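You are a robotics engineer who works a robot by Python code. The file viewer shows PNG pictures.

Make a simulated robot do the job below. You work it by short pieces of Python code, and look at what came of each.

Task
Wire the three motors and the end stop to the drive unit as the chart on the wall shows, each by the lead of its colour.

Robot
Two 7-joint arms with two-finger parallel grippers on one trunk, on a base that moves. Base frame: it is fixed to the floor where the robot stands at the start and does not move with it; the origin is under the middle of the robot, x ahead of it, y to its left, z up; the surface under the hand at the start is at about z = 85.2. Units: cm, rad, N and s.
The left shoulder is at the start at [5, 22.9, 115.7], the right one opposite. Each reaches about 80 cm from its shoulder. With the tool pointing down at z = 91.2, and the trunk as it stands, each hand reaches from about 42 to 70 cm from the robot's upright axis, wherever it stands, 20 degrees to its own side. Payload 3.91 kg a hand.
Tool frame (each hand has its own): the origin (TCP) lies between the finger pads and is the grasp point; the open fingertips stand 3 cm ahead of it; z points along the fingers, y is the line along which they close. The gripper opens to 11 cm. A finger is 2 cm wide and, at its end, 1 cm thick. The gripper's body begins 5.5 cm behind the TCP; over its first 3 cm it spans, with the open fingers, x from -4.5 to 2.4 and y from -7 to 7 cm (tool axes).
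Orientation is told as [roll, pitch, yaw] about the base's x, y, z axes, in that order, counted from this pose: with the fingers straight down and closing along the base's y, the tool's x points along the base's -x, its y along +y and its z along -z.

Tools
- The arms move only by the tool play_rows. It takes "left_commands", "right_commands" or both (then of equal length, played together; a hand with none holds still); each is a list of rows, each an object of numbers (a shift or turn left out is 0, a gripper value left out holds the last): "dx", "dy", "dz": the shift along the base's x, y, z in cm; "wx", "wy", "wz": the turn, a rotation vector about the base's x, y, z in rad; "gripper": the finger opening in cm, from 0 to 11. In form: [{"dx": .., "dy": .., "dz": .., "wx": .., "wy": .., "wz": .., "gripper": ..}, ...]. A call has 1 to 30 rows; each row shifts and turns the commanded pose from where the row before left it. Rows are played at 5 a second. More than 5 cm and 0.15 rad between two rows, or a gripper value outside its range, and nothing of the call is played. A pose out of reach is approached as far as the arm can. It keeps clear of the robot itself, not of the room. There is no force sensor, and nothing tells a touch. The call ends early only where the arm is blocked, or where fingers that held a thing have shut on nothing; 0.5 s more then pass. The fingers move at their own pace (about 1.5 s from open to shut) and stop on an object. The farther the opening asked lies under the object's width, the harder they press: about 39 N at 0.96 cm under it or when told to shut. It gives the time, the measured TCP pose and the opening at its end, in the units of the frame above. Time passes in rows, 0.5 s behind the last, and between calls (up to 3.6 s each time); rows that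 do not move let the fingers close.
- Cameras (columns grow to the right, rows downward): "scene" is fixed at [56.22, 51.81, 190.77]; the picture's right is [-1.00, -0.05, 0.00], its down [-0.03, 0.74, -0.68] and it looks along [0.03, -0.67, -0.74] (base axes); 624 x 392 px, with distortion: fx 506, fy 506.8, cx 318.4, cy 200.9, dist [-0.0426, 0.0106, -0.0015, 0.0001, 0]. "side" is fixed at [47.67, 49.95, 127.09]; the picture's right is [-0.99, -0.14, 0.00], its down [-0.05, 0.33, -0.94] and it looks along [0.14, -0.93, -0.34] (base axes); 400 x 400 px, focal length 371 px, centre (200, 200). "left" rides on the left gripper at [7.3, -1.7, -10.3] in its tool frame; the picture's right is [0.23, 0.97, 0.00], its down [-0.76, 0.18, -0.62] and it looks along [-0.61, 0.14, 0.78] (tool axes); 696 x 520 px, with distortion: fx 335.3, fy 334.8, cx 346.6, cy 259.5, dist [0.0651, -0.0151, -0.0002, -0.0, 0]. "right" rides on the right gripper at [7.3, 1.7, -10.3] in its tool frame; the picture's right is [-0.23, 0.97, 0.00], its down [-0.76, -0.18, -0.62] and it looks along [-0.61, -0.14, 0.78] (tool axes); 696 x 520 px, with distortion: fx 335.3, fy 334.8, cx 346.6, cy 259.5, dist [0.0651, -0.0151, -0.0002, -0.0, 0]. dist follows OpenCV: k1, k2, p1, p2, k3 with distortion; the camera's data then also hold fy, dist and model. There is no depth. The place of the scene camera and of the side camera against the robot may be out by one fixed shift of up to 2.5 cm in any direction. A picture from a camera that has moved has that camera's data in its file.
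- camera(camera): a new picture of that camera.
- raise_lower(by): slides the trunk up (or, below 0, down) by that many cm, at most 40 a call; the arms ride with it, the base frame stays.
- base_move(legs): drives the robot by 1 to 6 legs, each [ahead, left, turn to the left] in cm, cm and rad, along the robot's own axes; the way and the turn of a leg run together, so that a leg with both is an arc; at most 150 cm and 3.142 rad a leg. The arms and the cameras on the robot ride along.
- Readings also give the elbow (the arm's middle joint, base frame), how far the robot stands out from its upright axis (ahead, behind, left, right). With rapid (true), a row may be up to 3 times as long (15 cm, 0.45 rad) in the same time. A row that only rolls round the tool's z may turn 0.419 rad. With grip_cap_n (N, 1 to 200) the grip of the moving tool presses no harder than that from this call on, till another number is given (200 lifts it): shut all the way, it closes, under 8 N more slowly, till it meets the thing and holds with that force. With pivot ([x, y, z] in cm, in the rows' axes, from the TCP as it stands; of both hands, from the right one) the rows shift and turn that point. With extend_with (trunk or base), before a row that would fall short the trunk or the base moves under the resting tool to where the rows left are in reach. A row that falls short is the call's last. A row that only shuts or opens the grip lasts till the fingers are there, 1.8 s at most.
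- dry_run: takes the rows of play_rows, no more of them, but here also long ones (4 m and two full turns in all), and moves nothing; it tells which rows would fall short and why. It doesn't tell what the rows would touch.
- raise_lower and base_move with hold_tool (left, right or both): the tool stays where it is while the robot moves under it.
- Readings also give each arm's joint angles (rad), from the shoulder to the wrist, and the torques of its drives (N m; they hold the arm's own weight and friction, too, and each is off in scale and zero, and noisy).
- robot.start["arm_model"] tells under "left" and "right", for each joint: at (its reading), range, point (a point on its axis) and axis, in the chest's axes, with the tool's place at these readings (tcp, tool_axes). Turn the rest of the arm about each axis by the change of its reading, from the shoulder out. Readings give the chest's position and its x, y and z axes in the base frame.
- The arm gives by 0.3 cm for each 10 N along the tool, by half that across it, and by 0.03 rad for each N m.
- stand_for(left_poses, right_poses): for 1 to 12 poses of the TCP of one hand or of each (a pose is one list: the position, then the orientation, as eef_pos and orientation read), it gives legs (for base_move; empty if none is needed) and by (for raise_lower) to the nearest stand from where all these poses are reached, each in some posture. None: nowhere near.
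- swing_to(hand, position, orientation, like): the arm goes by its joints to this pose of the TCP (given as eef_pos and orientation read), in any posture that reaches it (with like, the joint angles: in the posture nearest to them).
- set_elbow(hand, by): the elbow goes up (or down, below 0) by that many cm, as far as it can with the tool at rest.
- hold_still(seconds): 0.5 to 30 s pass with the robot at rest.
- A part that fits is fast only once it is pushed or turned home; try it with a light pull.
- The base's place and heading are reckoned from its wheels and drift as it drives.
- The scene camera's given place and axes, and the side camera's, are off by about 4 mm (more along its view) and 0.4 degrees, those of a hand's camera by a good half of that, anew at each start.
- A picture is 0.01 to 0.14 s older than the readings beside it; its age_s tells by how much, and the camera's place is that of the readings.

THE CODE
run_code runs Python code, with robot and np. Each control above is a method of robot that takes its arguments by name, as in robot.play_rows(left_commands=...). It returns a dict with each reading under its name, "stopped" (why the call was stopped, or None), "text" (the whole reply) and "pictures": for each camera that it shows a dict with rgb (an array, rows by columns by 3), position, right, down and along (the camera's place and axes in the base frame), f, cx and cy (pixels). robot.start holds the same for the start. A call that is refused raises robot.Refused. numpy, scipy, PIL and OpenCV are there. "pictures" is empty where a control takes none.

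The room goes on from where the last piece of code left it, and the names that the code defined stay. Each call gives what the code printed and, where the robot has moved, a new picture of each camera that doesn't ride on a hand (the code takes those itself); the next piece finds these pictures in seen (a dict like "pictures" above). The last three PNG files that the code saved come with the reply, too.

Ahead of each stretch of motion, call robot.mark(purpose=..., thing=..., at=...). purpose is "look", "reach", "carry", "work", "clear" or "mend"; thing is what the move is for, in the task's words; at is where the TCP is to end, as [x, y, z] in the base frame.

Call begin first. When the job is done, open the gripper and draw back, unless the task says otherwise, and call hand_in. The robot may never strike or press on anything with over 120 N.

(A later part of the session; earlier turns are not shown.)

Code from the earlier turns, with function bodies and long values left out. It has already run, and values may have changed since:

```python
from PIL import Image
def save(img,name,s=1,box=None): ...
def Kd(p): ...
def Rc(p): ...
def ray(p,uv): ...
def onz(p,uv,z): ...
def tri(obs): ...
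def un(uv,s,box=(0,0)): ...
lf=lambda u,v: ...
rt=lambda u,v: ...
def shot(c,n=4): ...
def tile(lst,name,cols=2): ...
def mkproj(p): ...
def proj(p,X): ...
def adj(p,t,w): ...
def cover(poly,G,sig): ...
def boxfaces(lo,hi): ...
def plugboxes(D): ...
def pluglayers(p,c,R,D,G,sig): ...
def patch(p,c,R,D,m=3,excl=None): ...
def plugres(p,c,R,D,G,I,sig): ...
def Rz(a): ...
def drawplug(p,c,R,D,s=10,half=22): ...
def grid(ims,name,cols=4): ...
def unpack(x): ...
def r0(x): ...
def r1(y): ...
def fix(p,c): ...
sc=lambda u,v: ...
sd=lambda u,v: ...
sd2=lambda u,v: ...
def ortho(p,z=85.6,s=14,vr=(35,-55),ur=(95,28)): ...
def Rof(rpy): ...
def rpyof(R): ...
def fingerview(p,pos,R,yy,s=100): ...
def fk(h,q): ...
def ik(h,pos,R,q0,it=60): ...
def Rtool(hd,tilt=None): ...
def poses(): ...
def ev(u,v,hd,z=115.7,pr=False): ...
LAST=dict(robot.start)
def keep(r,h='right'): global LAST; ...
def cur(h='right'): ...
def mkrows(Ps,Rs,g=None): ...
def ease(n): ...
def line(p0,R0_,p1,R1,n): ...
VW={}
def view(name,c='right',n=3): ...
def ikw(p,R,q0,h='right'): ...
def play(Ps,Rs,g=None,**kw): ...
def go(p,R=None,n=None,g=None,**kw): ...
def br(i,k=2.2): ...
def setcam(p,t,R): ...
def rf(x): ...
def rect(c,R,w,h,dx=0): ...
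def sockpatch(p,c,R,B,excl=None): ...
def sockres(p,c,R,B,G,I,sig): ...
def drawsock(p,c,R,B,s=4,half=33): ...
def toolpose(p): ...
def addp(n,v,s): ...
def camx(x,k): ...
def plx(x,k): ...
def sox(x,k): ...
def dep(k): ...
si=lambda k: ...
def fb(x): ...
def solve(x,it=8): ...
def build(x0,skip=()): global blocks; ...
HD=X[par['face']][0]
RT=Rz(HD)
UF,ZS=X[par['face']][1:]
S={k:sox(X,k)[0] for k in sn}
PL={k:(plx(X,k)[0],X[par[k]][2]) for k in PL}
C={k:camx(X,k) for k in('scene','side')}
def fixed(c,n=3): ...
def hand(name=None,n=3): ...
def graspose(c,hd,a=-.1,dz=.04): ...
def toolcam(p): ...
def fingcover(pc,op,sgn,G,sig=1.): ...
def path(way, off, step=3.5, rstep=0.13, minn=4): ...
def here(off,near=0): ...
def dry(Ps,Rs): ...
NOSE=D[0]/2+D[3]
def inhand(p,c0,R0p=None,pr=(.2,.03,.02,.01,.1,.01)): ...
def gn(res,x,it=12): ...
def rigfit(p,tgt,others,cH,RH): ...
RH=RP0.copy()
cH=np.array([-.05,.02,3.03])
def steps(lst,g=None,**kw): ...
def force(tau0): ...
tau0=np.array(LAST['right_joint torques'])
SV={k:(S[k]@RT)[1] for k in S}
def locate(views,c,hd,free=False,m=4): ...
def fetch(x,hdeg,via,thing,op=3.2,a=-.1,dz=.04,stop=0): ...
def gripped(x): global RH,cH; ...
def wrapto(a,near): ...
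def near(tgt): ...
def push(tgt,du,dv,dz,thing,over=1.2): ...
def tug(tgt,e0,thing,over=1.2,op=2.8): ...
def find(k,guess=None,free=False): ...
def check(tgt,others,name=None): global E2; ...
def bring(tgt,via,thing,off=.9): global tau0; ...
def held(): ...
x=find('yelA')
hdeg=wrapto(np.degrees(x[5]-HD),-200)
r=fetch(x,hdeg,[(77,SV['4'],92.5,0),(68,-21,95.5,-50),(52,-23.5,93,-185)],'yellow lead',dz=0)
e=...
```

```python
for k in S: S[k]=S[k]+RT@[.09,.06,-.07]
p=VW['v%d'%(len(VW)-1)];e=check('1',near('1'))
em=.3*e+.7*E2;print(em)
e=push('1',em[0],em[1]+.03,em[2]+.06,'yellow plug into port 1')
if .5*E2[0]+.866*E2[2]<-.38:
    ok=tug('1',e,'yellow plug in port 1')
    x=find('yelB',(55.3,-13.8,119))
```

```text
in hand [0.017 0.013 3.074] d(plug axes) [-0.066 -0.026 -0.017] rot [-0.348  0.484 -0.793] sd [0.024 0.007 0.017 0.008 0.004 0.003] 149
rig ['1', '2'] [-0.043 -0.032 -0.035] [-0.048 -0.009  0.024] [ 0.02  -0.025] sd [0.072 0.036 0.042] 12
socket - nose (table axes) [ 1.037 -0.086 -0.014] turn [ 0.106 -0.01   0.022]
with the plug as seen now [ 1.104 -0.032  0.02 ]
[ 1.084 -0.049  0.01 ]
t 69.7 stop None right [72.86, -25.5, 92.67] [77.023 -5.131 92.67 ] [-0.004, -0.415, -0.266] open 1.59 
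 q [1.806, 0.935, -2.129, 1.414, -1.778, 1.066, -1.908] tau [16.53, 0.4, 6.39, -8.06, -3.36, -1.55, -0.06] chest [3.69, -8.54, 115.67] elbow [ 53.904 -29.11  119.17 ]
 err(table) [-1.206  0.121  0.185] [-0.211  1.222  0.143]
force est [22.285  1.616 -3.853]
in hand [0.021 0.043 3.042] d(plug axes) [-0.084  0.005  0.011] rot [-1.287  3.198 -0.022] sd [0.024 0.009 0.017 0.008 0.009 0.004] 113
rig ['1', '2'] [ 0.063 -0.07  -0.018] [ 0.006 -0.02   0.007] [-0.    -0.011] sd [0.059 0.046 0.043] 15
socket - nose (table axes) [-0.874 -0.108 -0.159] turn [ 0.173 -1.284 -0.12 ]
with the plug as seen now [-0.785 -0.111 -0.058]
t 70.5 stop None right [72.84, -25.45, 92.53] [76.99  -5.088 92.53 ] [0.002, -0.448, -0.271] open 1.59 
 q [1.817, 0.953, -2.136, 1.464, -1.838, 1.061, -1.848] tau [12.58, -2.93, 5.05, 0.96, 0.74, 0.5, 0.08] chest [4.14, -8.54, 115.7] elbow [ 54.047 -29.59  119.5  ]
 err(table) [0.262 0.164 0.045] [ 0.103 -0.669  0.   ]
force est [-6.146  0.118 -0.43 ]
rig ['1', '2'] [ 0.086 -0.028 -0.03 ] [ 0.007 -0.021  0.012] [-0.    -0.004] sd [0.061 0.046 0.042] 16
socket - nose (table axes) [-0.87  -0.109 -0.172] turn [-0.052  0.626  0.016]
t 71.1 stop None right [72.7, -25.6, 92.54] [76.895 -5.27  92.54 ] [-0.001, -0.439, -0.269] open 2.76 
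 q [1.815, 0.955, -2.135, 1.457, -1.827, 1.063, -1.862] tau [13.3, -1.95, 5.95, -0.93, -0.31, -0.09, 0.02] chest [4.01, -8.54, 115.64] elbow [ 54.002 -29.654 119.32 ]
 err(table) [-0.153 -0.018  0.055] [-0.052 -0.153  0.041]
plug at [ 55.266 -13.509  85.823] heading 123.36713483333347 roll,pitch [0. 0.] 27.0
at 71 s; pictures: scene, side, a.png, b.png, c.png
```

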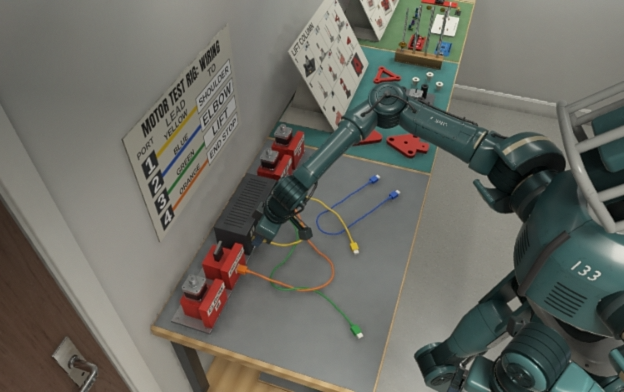

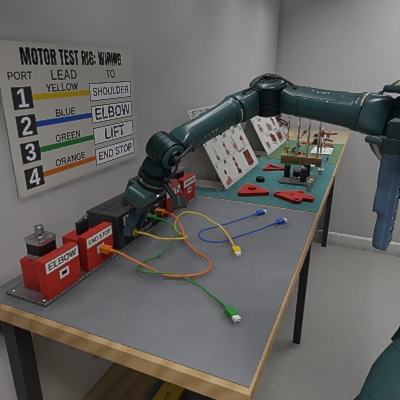

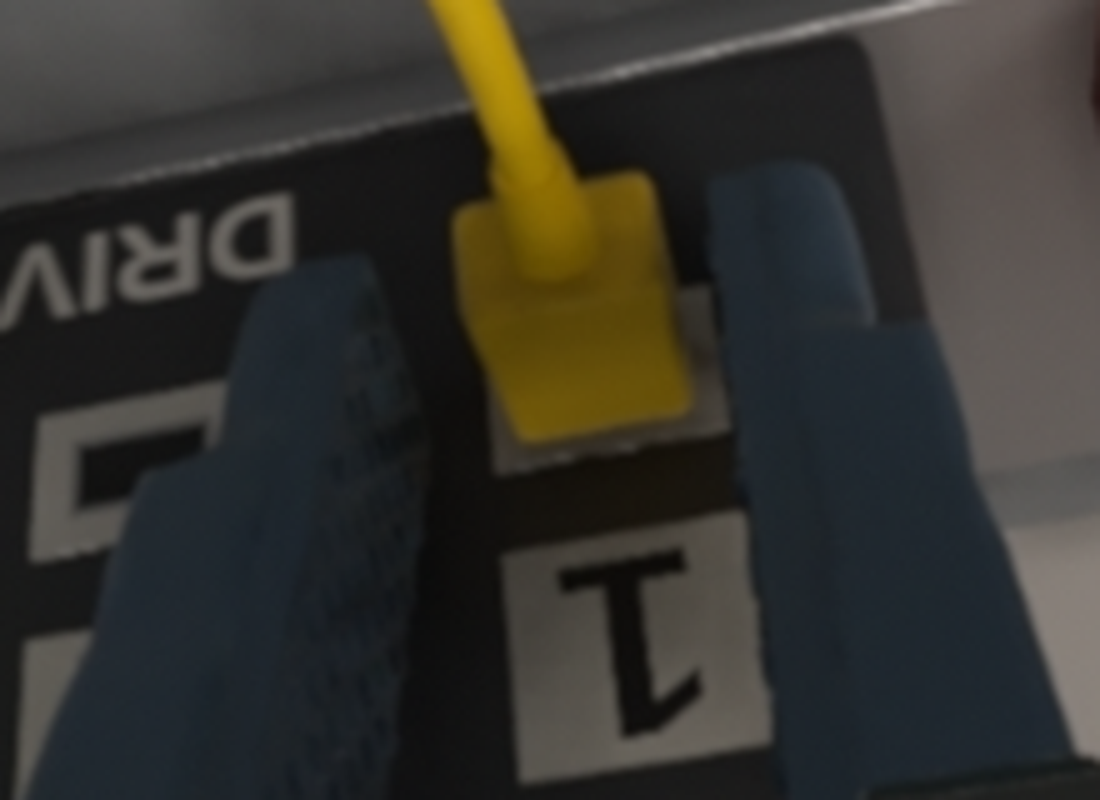

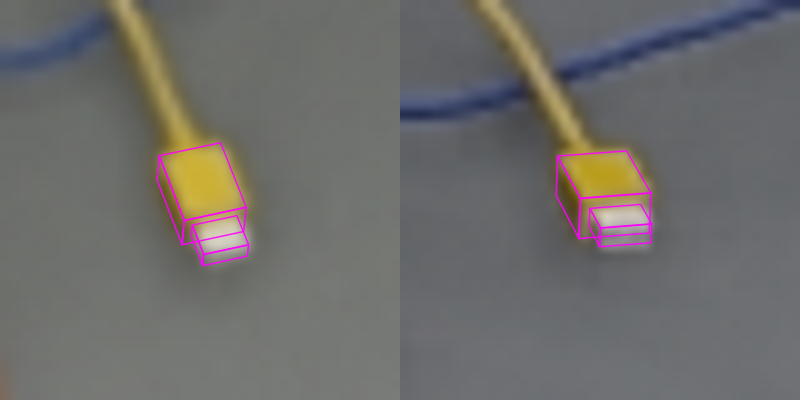

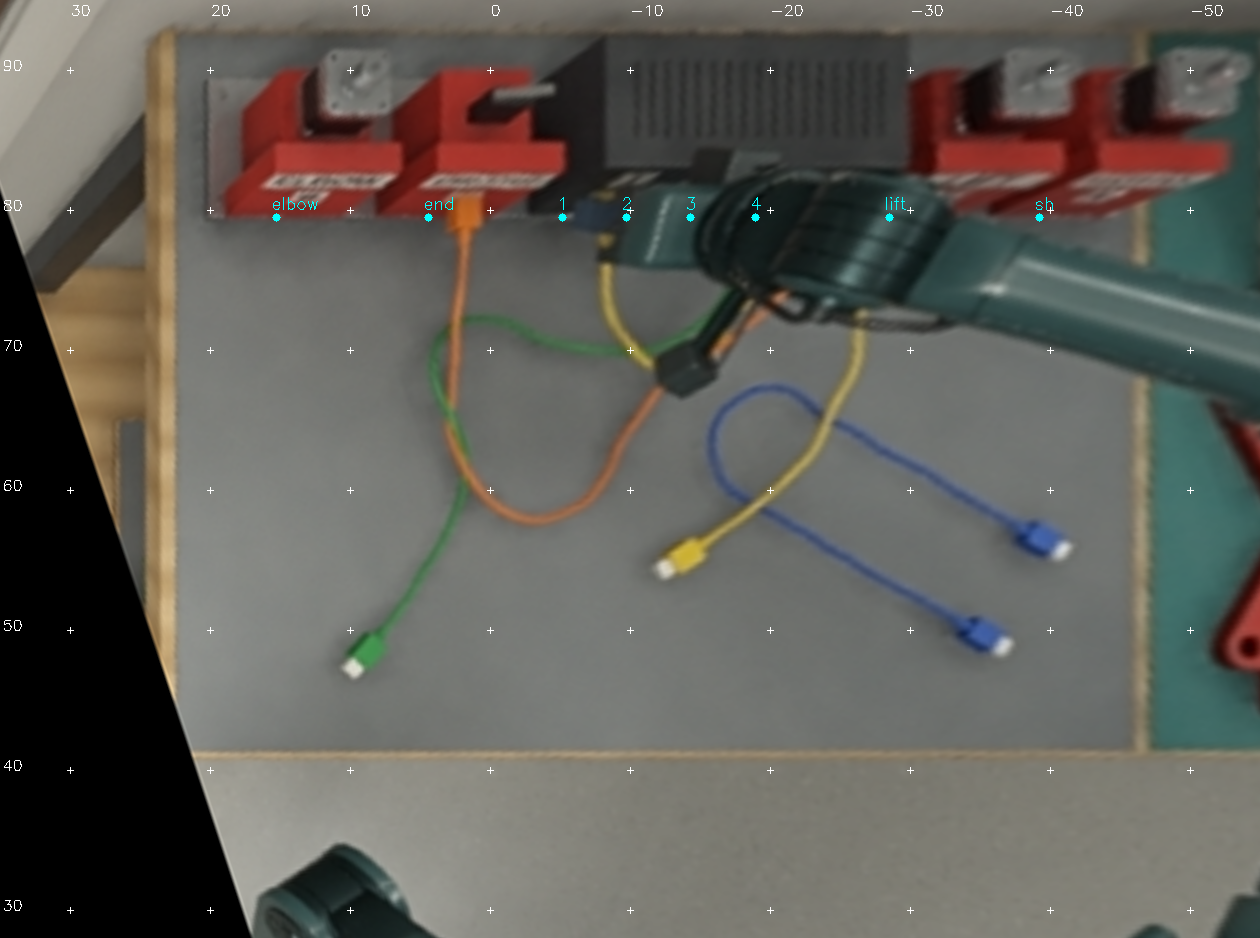

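```python
S['lift']=S['lift']-RT[:,1]*.07;S['sh']=S['sh']-RT[:,1]*.1;SV['lift']-=.07;SV['sh']-=.1
def bring(tgt,via,thing,off=.8):
    global tau0
    h=here(cH,via[0][3]);Ps,Rs=path([h]+via+[(UF-NOSE-off,SV[tgt]+.05,ZS-.06,0)],cH)
    if not dry(Ps,Rs): return None
    robot.mark(purpose='carry',thing=thing,at=Ps[-1].tolist())
    r=play(Ps,Rs);tau0=np.array(LAST['right_joint torques'])
    e=check(tgt,near(tgt));save(VW['v%d'%(len(VW)-1)]['rgb'],'a.png',1.5);return e
hdeg=wrapto(np.degrees(x[5]-HD),-200)
r=fetch(x,hdeg,[(77,SV['1'],92.5,0),(67,-8.5,96,-50),(57,-13.8,93,-212)],'yellow lead',dz=0,a=-.15)
if r:
    im=gripped(x);grid([im],'c.png')
    if held():
        e=bring('sh',[(55.2,-14,89.5,-230),(56,-22,94,-160),(61,-34,94,-75),(70,-39,91,-10)],'yellow lead to the shoulder motor')
        save(ortho(fixed('scene')),'c.png')
```

```text
41 rows: every row is in reach
t 80.9 stop None right [50.01, -28.86, 88.49] [ 55.898 -14.467  88.49 ] [0.0, -0.436, 1.888] open 1.59 
 q [1.833, 1.562, -2.166, 1.946, -1.258, 1.089, 1.88] tau [6.61, -2.98, 5.69, 0.72, 0.37, -0.15, 0.05] chest [4.02, -8.54, 115.66] elbow [ 44.895 -45.105 115.26 ]
 err(table) [-0.148  0.226 -0.051] [-0.016 -0.011  0.285]
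expected [ 0.024 -0.042  2.982]
in hand [-0.11   0.024  3.056] d(plug axes) [ 0.152  0.004 -0.01 ] rot [-0.453  0.573 -0.112] sd [0.027 0.007 0.019 0.007 0.003 0.003] 75
34 rows: every row is in reach
t 88.8 stop None right [61.78, -57.97, 92.33] [ 75.01 -39.38  92.33] [-0.004, -0.436, -0.268] open 1.59 
 q [1.934, 1.817, -2.025, 1.538, -1.852, 1.07, -2.674] tau [3.66, -4.76, 7.5, 0.81, -0.17, -0.39, 0.01] chest [3.9, -8.53, 115.71] elbow [ 38.62  -49.385 112.77 ]
 err(table) [-0.137 -0.027 -0.042] [-0.208  0.019  0.026]
in hand [-0.003  0.003  3.036] d(plug axes) [-0.105 -0.021 -0.028] rot [-1.018 -2.303 -0.899] sd [0.024 0.007 0.017 0.008 0.005 0.003] 142
rig ['sh', 'lift'] [ 0.035  0.133 -0.084] [-0.125 -0.033  0.015] [-0.026  0.048] sd [0.045 0.029 0.026] 41
socket - nose (table axes) [ 1.031  0.173 -0.05 ] turn [ 0.111  0.01  -0.019]
with the plug as seen now [ 1.138  0.225 -0.104]
at 89 s; pictures: scene, side, b.png, a.png, c.png
```

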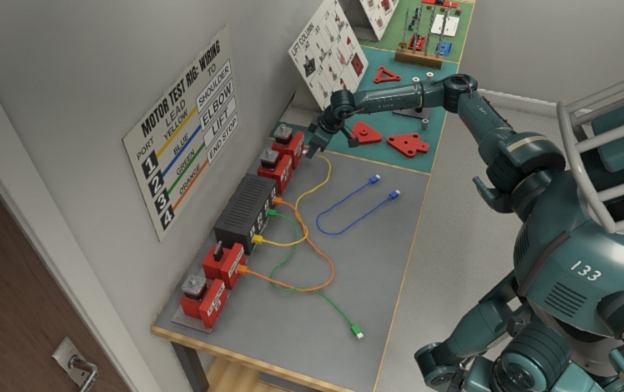

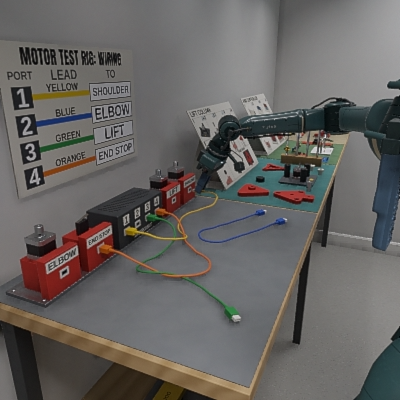

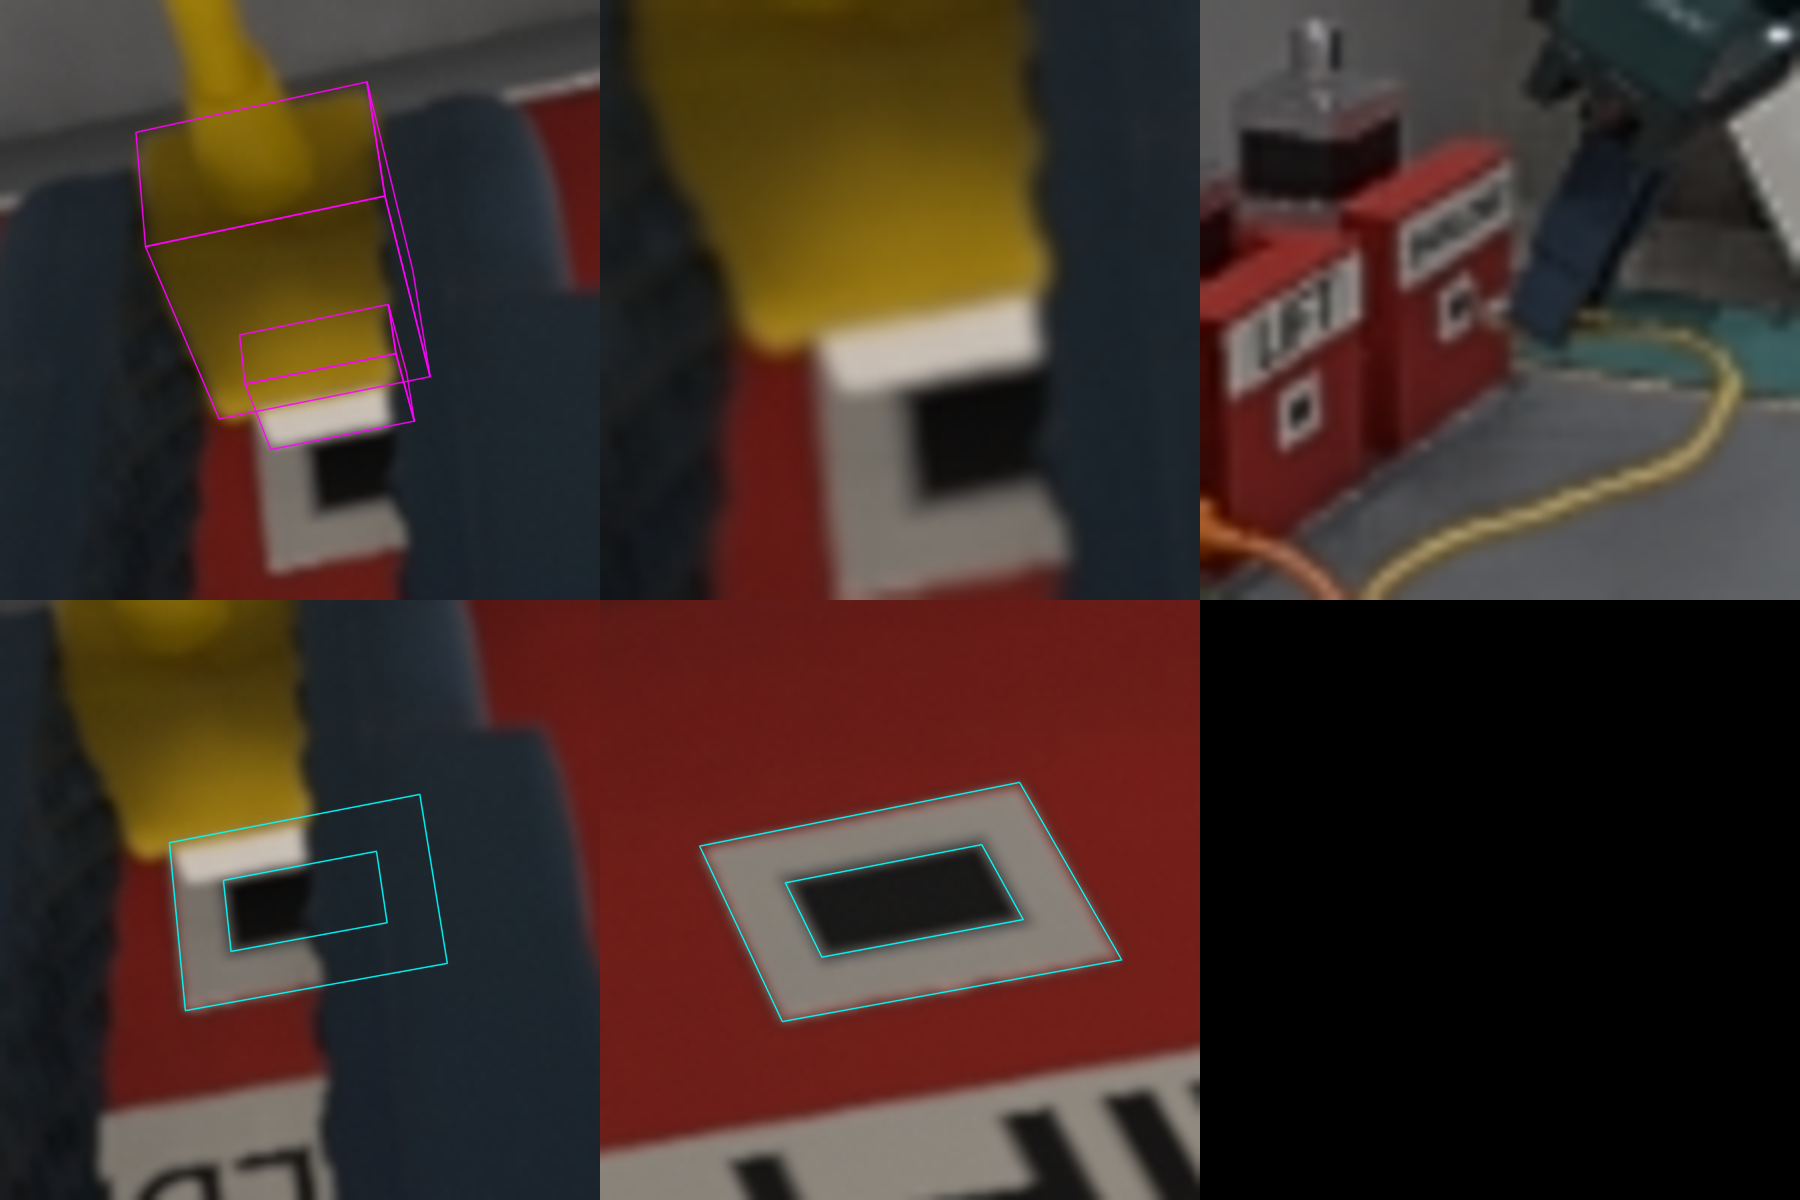

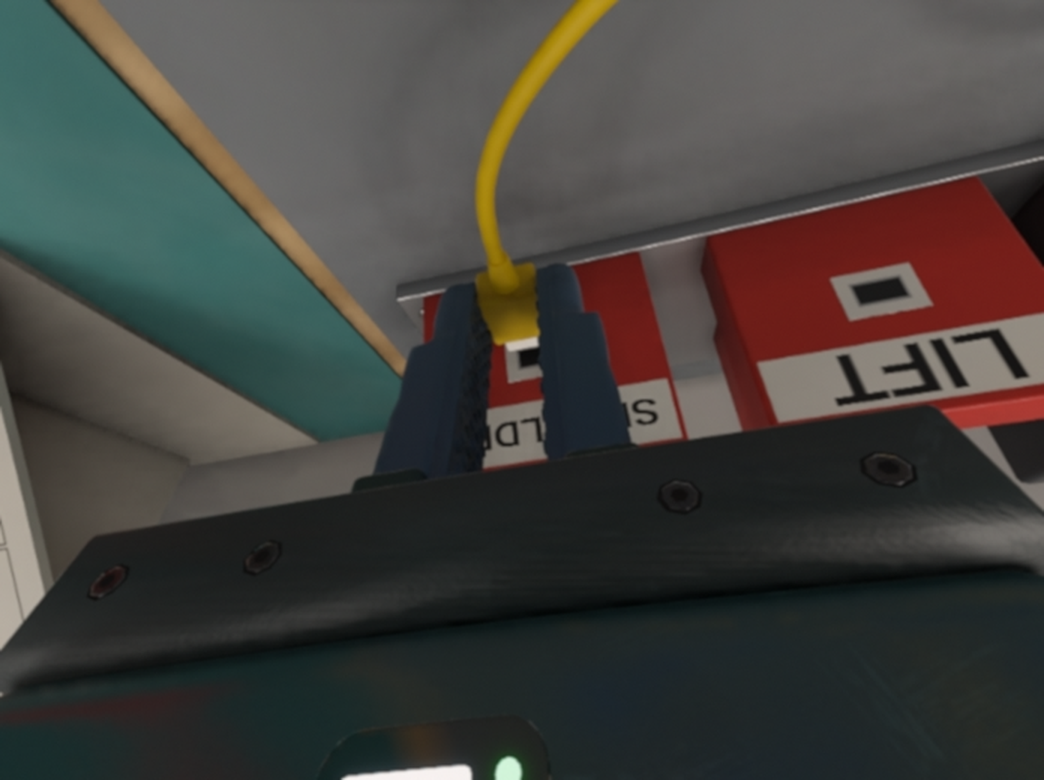

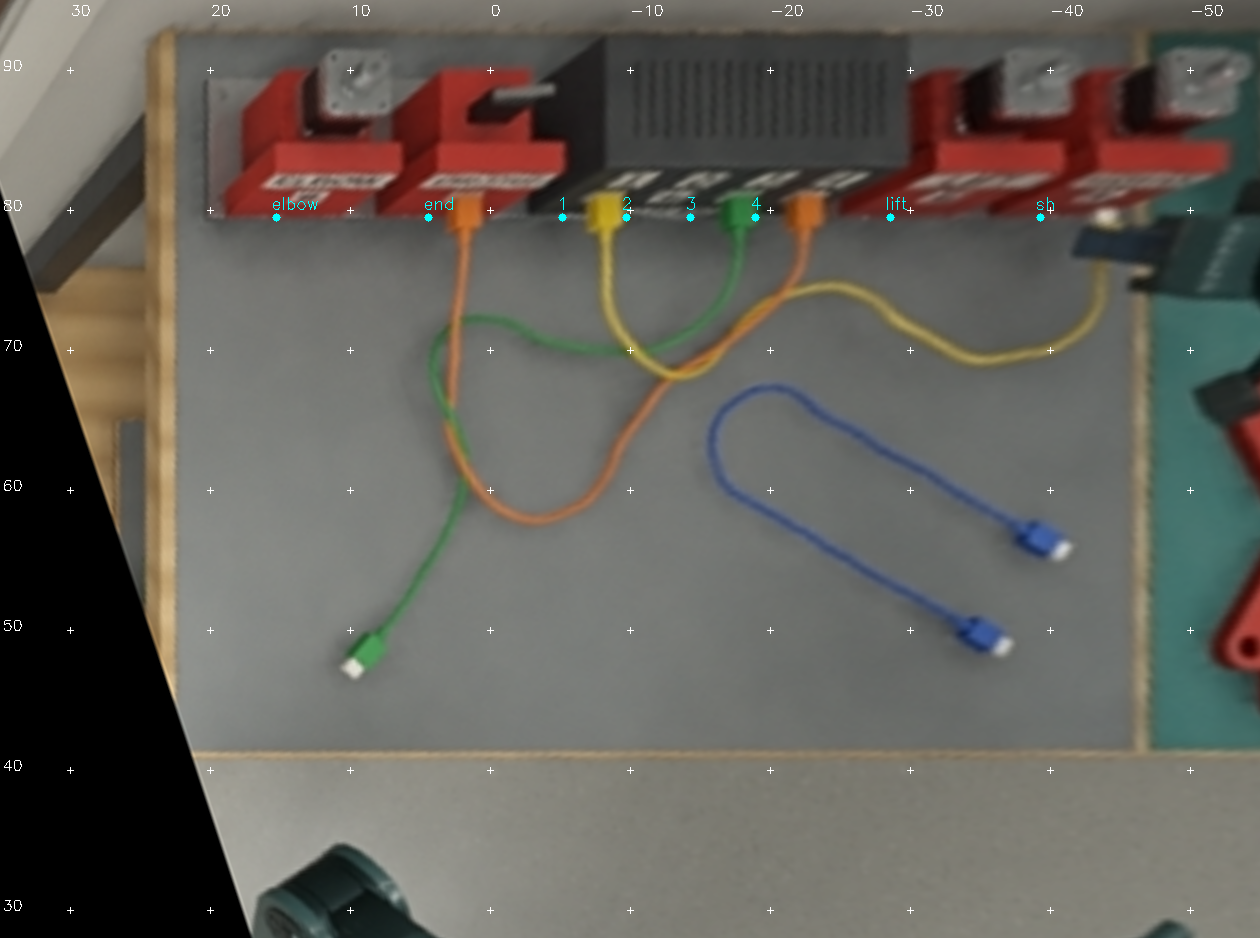

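```python
em=.4*e+.6*E2;print(em)
e=push('sh',em[0],em[1]+.03,em[2]+.06,'yellow plug into the shoulder motor')
if .5*E2[0]+.866*E2[2]<-.38:
    ok=tug('sh',e,'yellow plug in the shoulder motor')
    x=find('grB',(48.7,8.8,145))
```

```text
[ 1.095  0.204 -0.082]
t 90.8 stop None right [63.86, -58.37, 92.48] [ 77.121 -39.211  92.48 ] [-0.003, -0.407, -0.271] open 1.59 
 q [1.918, 1.716, -2.047, 1.407, -1.765, 1.058, -2.719] tau [8.98, -11.12, 10.71, -2.38, -1.71, -4.99, 0.14] chest [3.74, -8.4, 115.67] elbow [ 41.394 -47.786 113.99 ]
 err(table) [-1.178 -0.092  0.13 ] [-0.156  1.681 -0.119]
force est [31.84   0.873 -7.574]
in hand [-0.033  0.031  3.026] d(plug axes) [-0.082  0.007 -0.005] rot [-0.55  -0.268  0.028] sd [0.025 0.009 0.017 0.008 0.007 0.004] 74
rig ['sh', 'lift'] [ 0.105  0.153 -0.041] [-0.002 -0.03  -0.049] [0.    0.024] sd [0.044 0.043 0.032] 44
socket - nose (table axes) [-0.861  0.056 -0.122] turn [ 0.186 -1.705  0.076]
with the plug as seen now [-0.779  0.047 -0.129]
t 91.7 stop None right [63.68, -58.4, 92.37] [ 76.956 -39.288  92.37 ] [-0.005, -0.443, -0.276] open 1.59 
 q [1.909, 1.752, -2.03, 1.461, -1.815, 1.035, -2.681] tau [3.37, -5.37, 5.15, 2.64, 0.97, 0.23, 0.01] chest [3.94, -8.63, 115.74] elbow [ 40.338 -48.245 113.47 ]
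 err(table) [ 0.157 -0.169  0.02 ] [-0.26  -0.381 -0.457]
force est [-2.935  4.221 -3.736]
rig ['sh', 'lift'] [ 0.142  0.049 -0.067] [-0.008 -0.029 -0.052] [-0.     0.008] sd [0.045 0.043 0.031] 43
socket - nose (table axes) [-0.787  0.091 -0.162] turn [0.242 0.361 0.386]
t 92.4 stop None right [63.66, -58.17, 92.39] [ 76.875 -39.071  92.39 ] [-0.001, -0.436, -0.268] open 2.78 
 q [1.908, 1.745, -2.032, 1.45, -1.798, 1.037, -2.697] tau [4.15, -4.25, 6.42, 0.46, -0.21, -0.47, 0.02] chest [3.95, -8.49, 115.67] elbow [ 40.347 -48.014 113.66 ]
 err(table) [-0.244  0.047  0.04 ] [-0.052  0.019  0.099]
plug at [48.515  8.882 85.823] heading 140.12451861295153 roll,pitch [0. 0.] 38.3
at 92 s; pictures: scene, side, a.png, b.png, c.png
```

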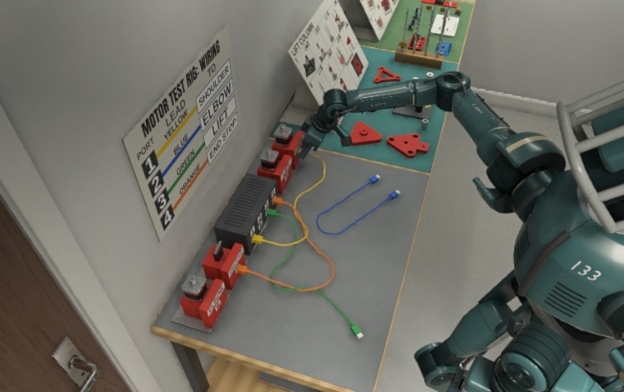

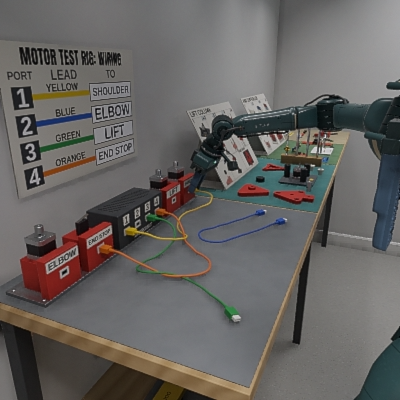

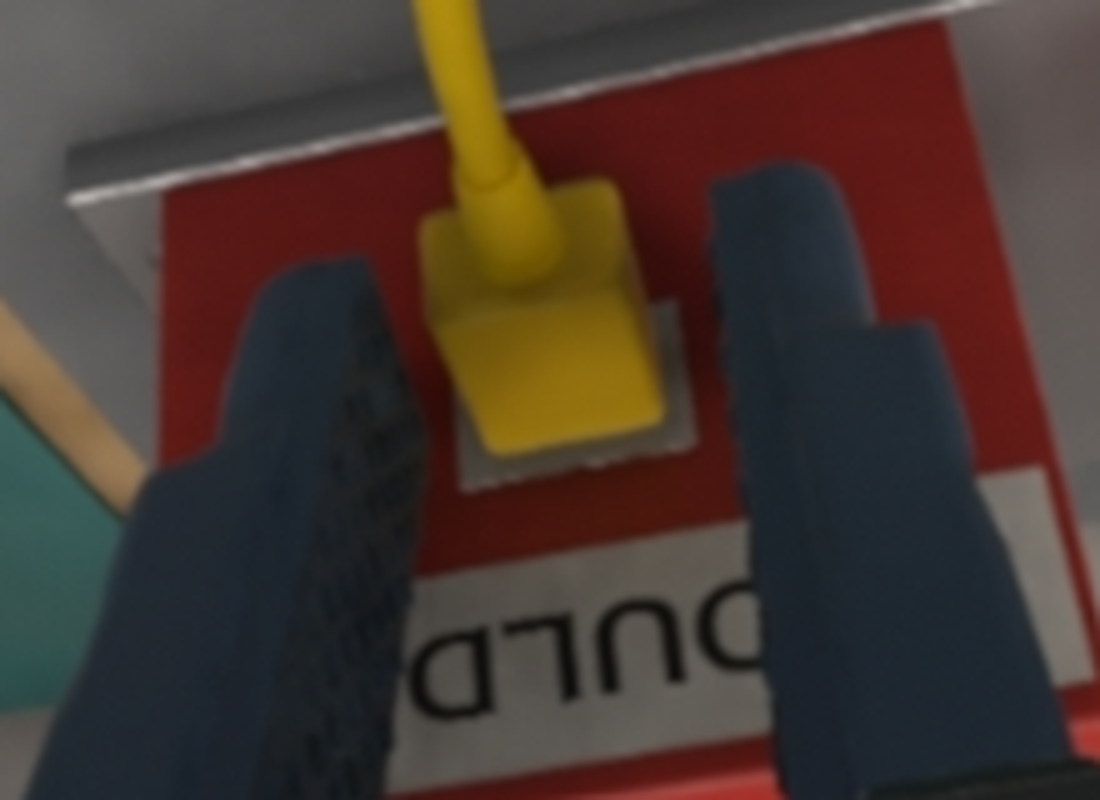

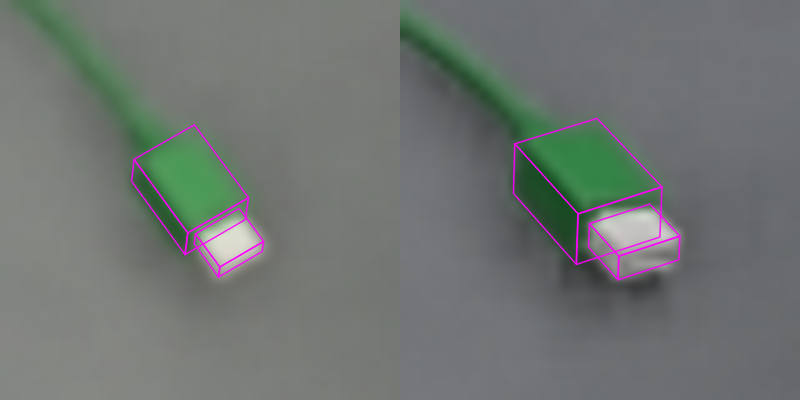

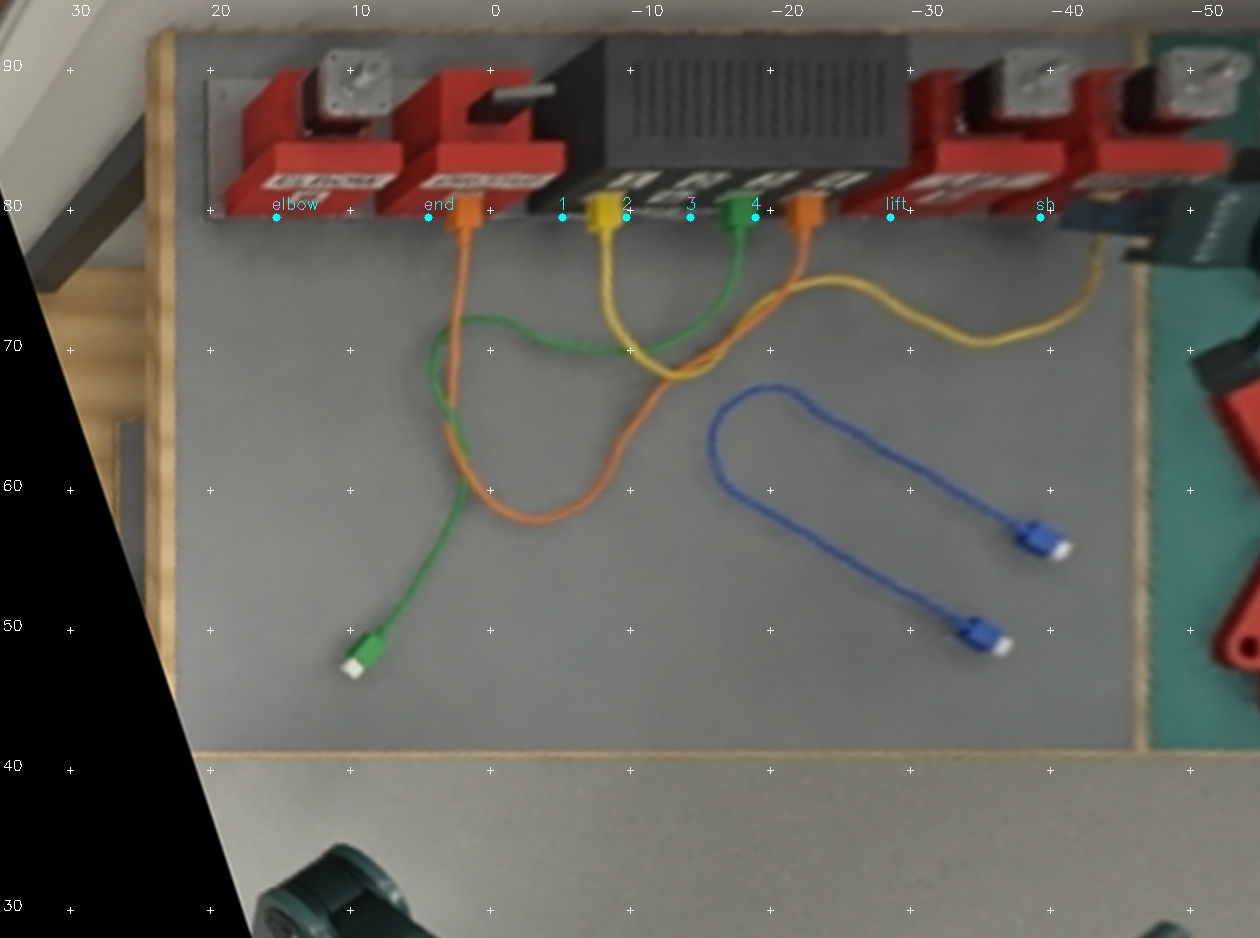

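```python
hdeg=wrapto(np.degrees(x[5]-HD),-200)
r=fetch(x,hdeg,[(77,SV['sh']+.2,92.5,0),(67,-33,96,-40),(52,3,94,-190)],'green lead',dz=0,a=-.12)
if r:
    im=gripped(x);grid([im],'a.png')
    if held():
        h=here(cH,-212)
        PsG,RsG=path([h,(48.8,8.3,89,-212),(52,-4,91,-135),(61,-17,92,-70),(69.5,-27,91,-15),(UF-NOSE-.8,SV['lift']+.15,ZS-.06,0)],cH)
        if dry(PsG,RsG):
            kG=int(np.argmin([abs(((p_+R_@cH)@RT)[1]+20) for p_,R_ in zip(PsG,RsG)]))
            robot.mark(purpose='carry',thing='green lead to the lift motor',at=PsG[-1].tolist())
            play(PsG[:kG+1],RsG[:kG+1])
            save(ortho(fixed('scene')),'c.png');save(fixed('side')['rgb'],'b.png',8,(80,180,280,320))
```

```text
38 rows: every row is in reach
t 101.6 stop None right [49.74, -5.57, 88.59] [49.423  7.906 88.59 ] [0.001, -0.436, 2.179] open 1.57 
 q [1.644, 0.82, -1.988, 1.782, -1.199, 0.941, 2.114] tau [12.63, 0.31, 5.79, 0.25, 0.24, -0.25, -0.02] chest [4.06, -8.56, 115.75] elbow [ 55.053 -25.316 116.6  ]
 err(table) [-0.158 -0.086  0.049] [-0.052  0.019  0.225]
expected [-0.075 -0.212  3.077]
in hand [-0.214  0.031  3.163] d(plug axes) [ 0.163  0.011 -0.02 ] rot [-0.268  0.881  0.011] sd [0.028 0.007 0.019 0.007 0.003 0.004] 86
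31 rows: every row is in reach
t 106.7 stop None right [54.9, -34.95, 94.67] [ 62.236 -19.031  94.67 ] [-0.002, -0.44, -1.2] open 1.57 
 q [1.871, 1.361, -2.035, 2.061, -1.929, 1.684, -0.85] tau [7.94, -2.44, 5.81, 0.37, -0.39, 0.42, 0.09] chest [3.85, -8.51, 115.72] elbow [ 48.899 -40.676 117.21 ]
 err(table) [ 0.041  0.019 -0.01 ] [-0.231 -0.042  0.183]
at 107 s; pictures: scene, side, a.png, c.png, b.png
```

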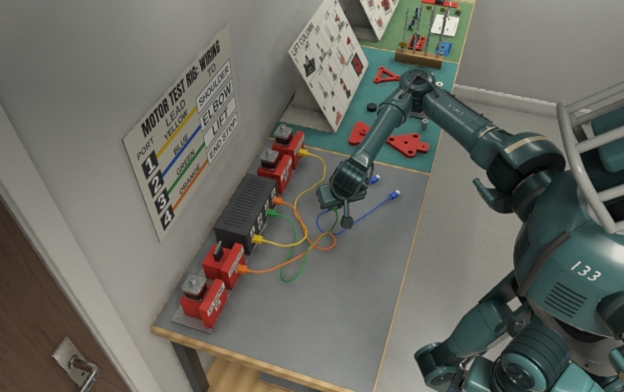

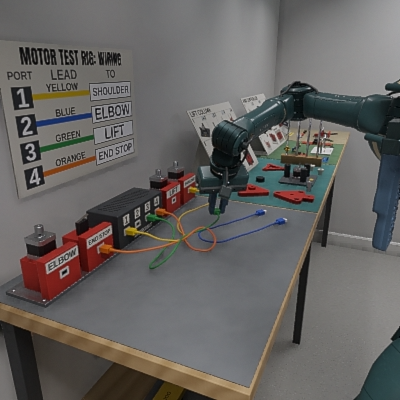

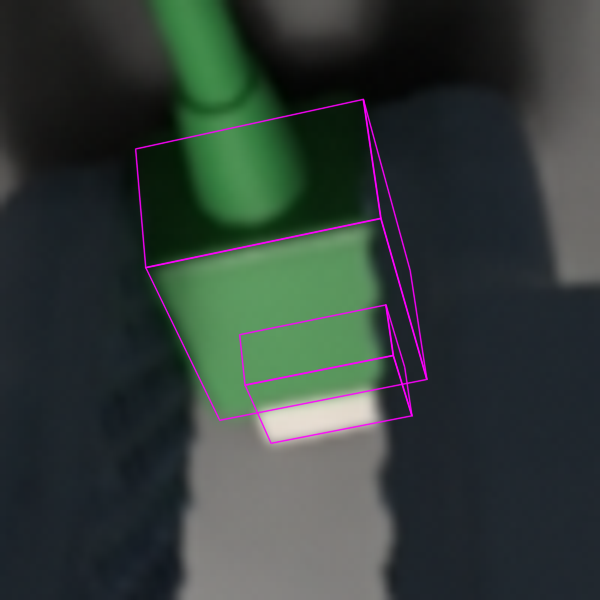

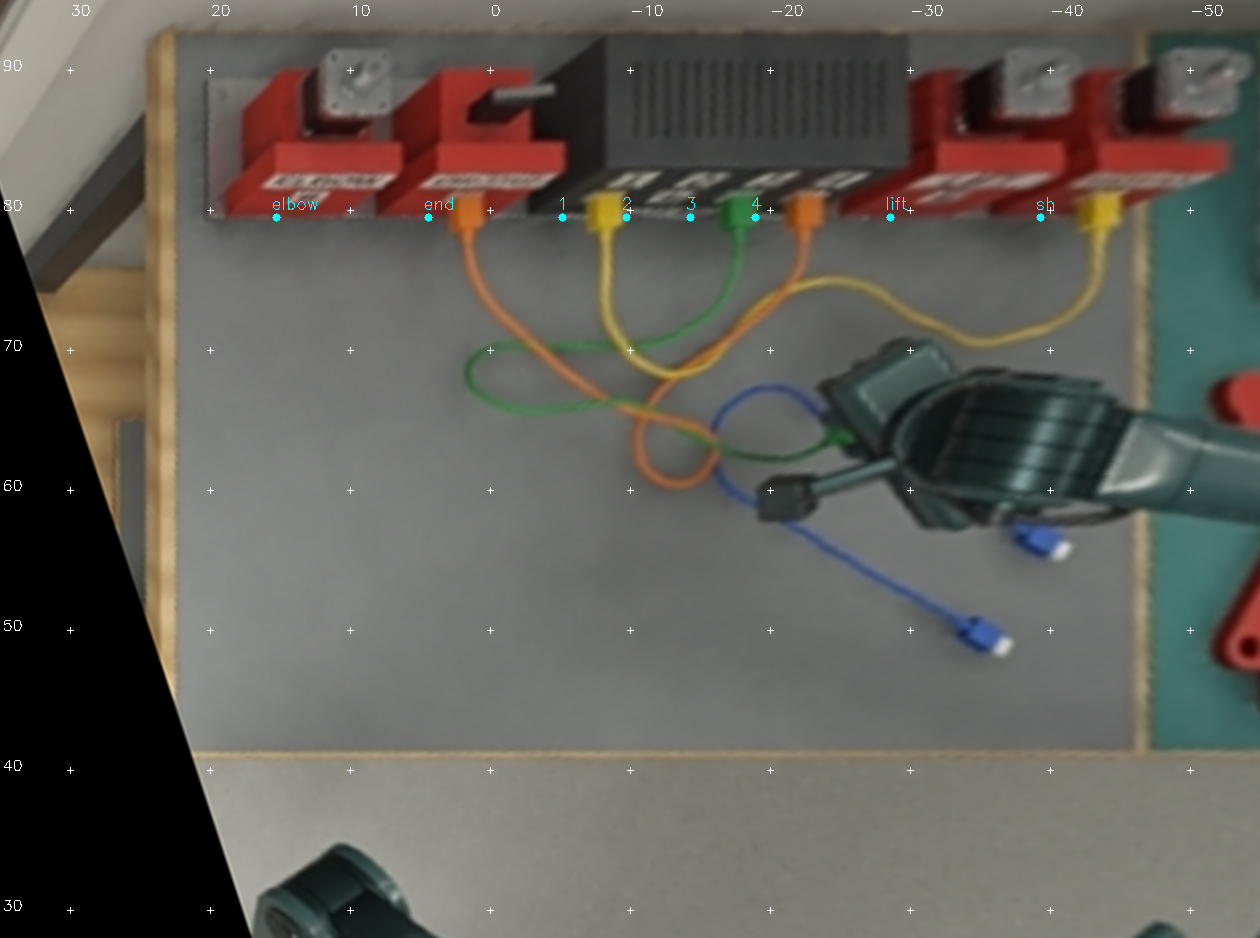

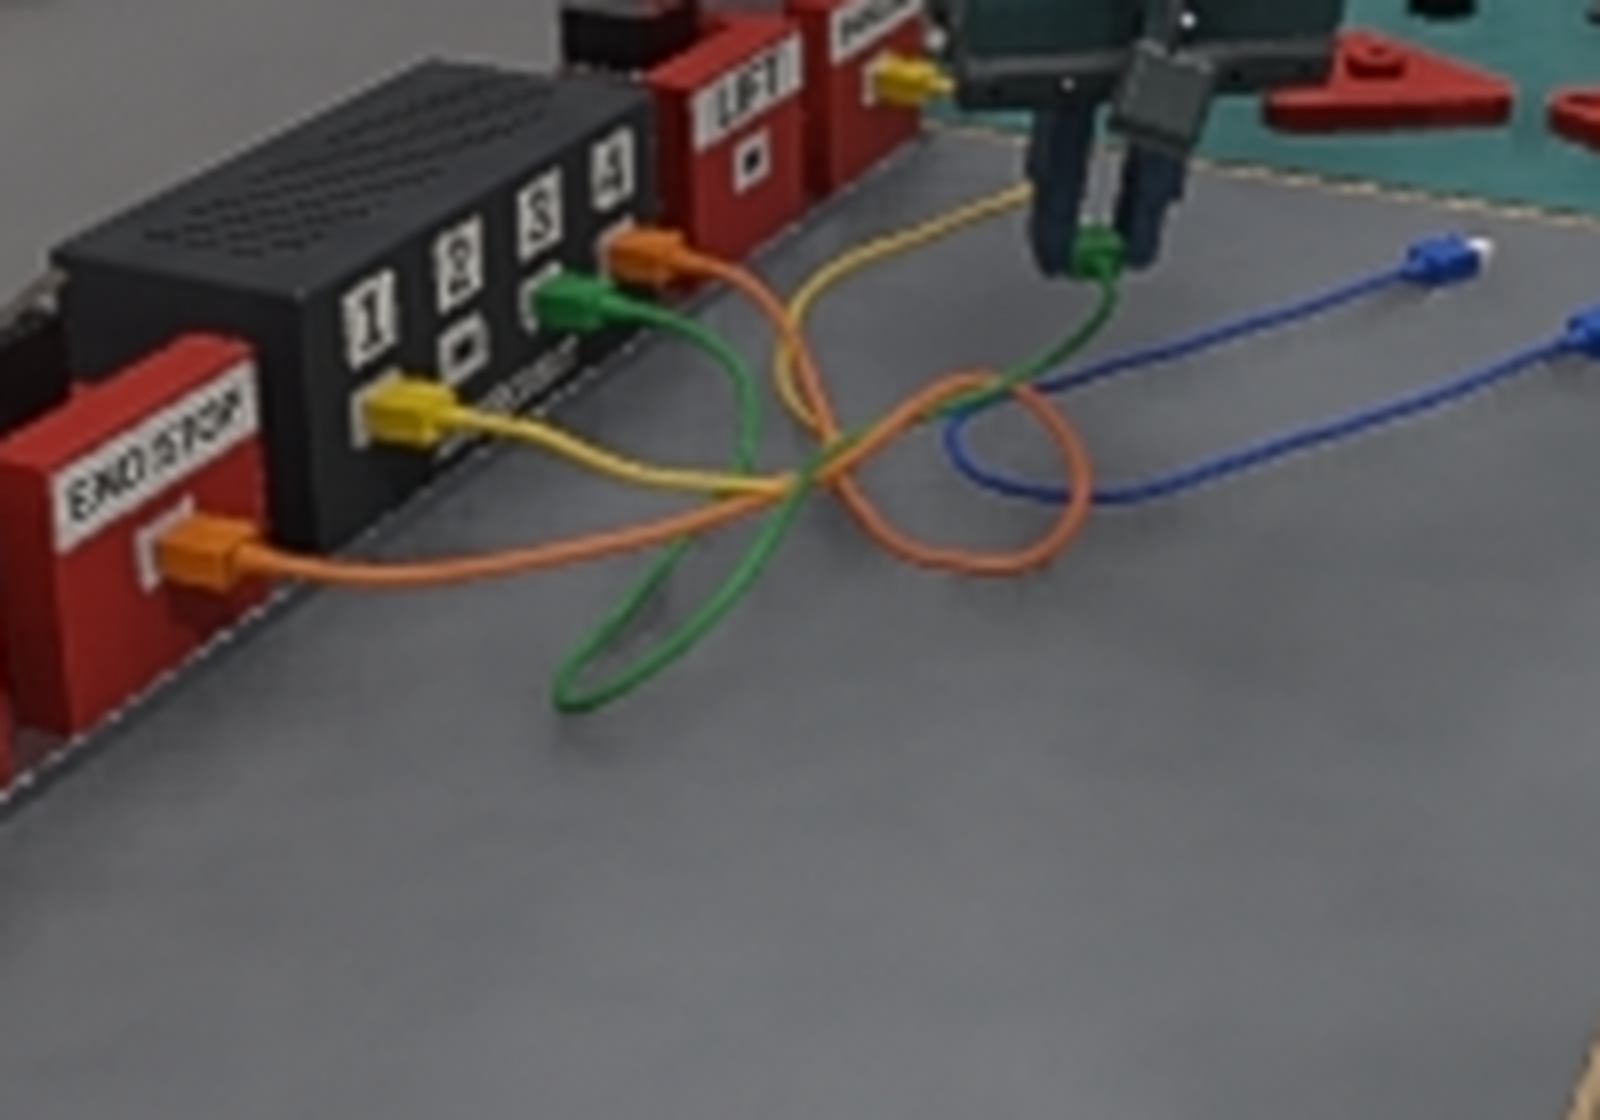

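```python
h=here(cH,-50)
Ps,Rs=path([h,(69.5,-27,91,-15),(UF-NOSE-.8,SV['lift']+.15,ZS-.06,0)],cH,step=1.6)
play(Ps,Rs);tau0=np.array(LAST['right_joint torques'])
e=check('lift',near('lift'))
save(ortho(fixed('scene')),'c.png');grid([np.array(Image.fromarray(fixed('side')['rgb']).crop((80,170,250,290)).resize((1020,720),Image.LANCZOS)),VW['v%d'%(len(VW)-1)]['rgb']],'a.png',1)
```

```text
t 109.6 stop None right [64.56, -47.65, 92.5] [ 74.935 -28.693  92.5  ] [0.004, -0.44, -0.274] open 1.57 
 q [1.908, 1.639, -2.073, 1.684, -1.93, 1.087, -2.318] tau [6.29, -4.76, 6.72, -0.02, -0.25, -0.35, -0.13] chest [3.85, -8.5, 115.74] elbow [ 43.032 -46.658 114.92 ]
 err(table) [-0.071 -0.137  0.075] [ 0.207 -0.211 -0.124]
in hand [-0.14  -0.004  3.155] d(plug axes) [-0.071 -0.035 -0.024] rot [ 0.153 -0.97  -0.97 ] sd [0.025 0.008 0.017 0.008 0.006 0.003] 173
rig ['lift'] [ 0.001  0.037 -0.008] [0.003 0.    0.   ] [0.006] sd [0.086 0.04  0.048] 3
socket - nose (table axes) [ 0.932  0.059 -0.106] turn [-0.226  0.218  0.153]
with the plug as seen now [ 1.005  0.128 -0.116]
at 110 s; pictures: scene, side, b.png, c.png, a.png
```

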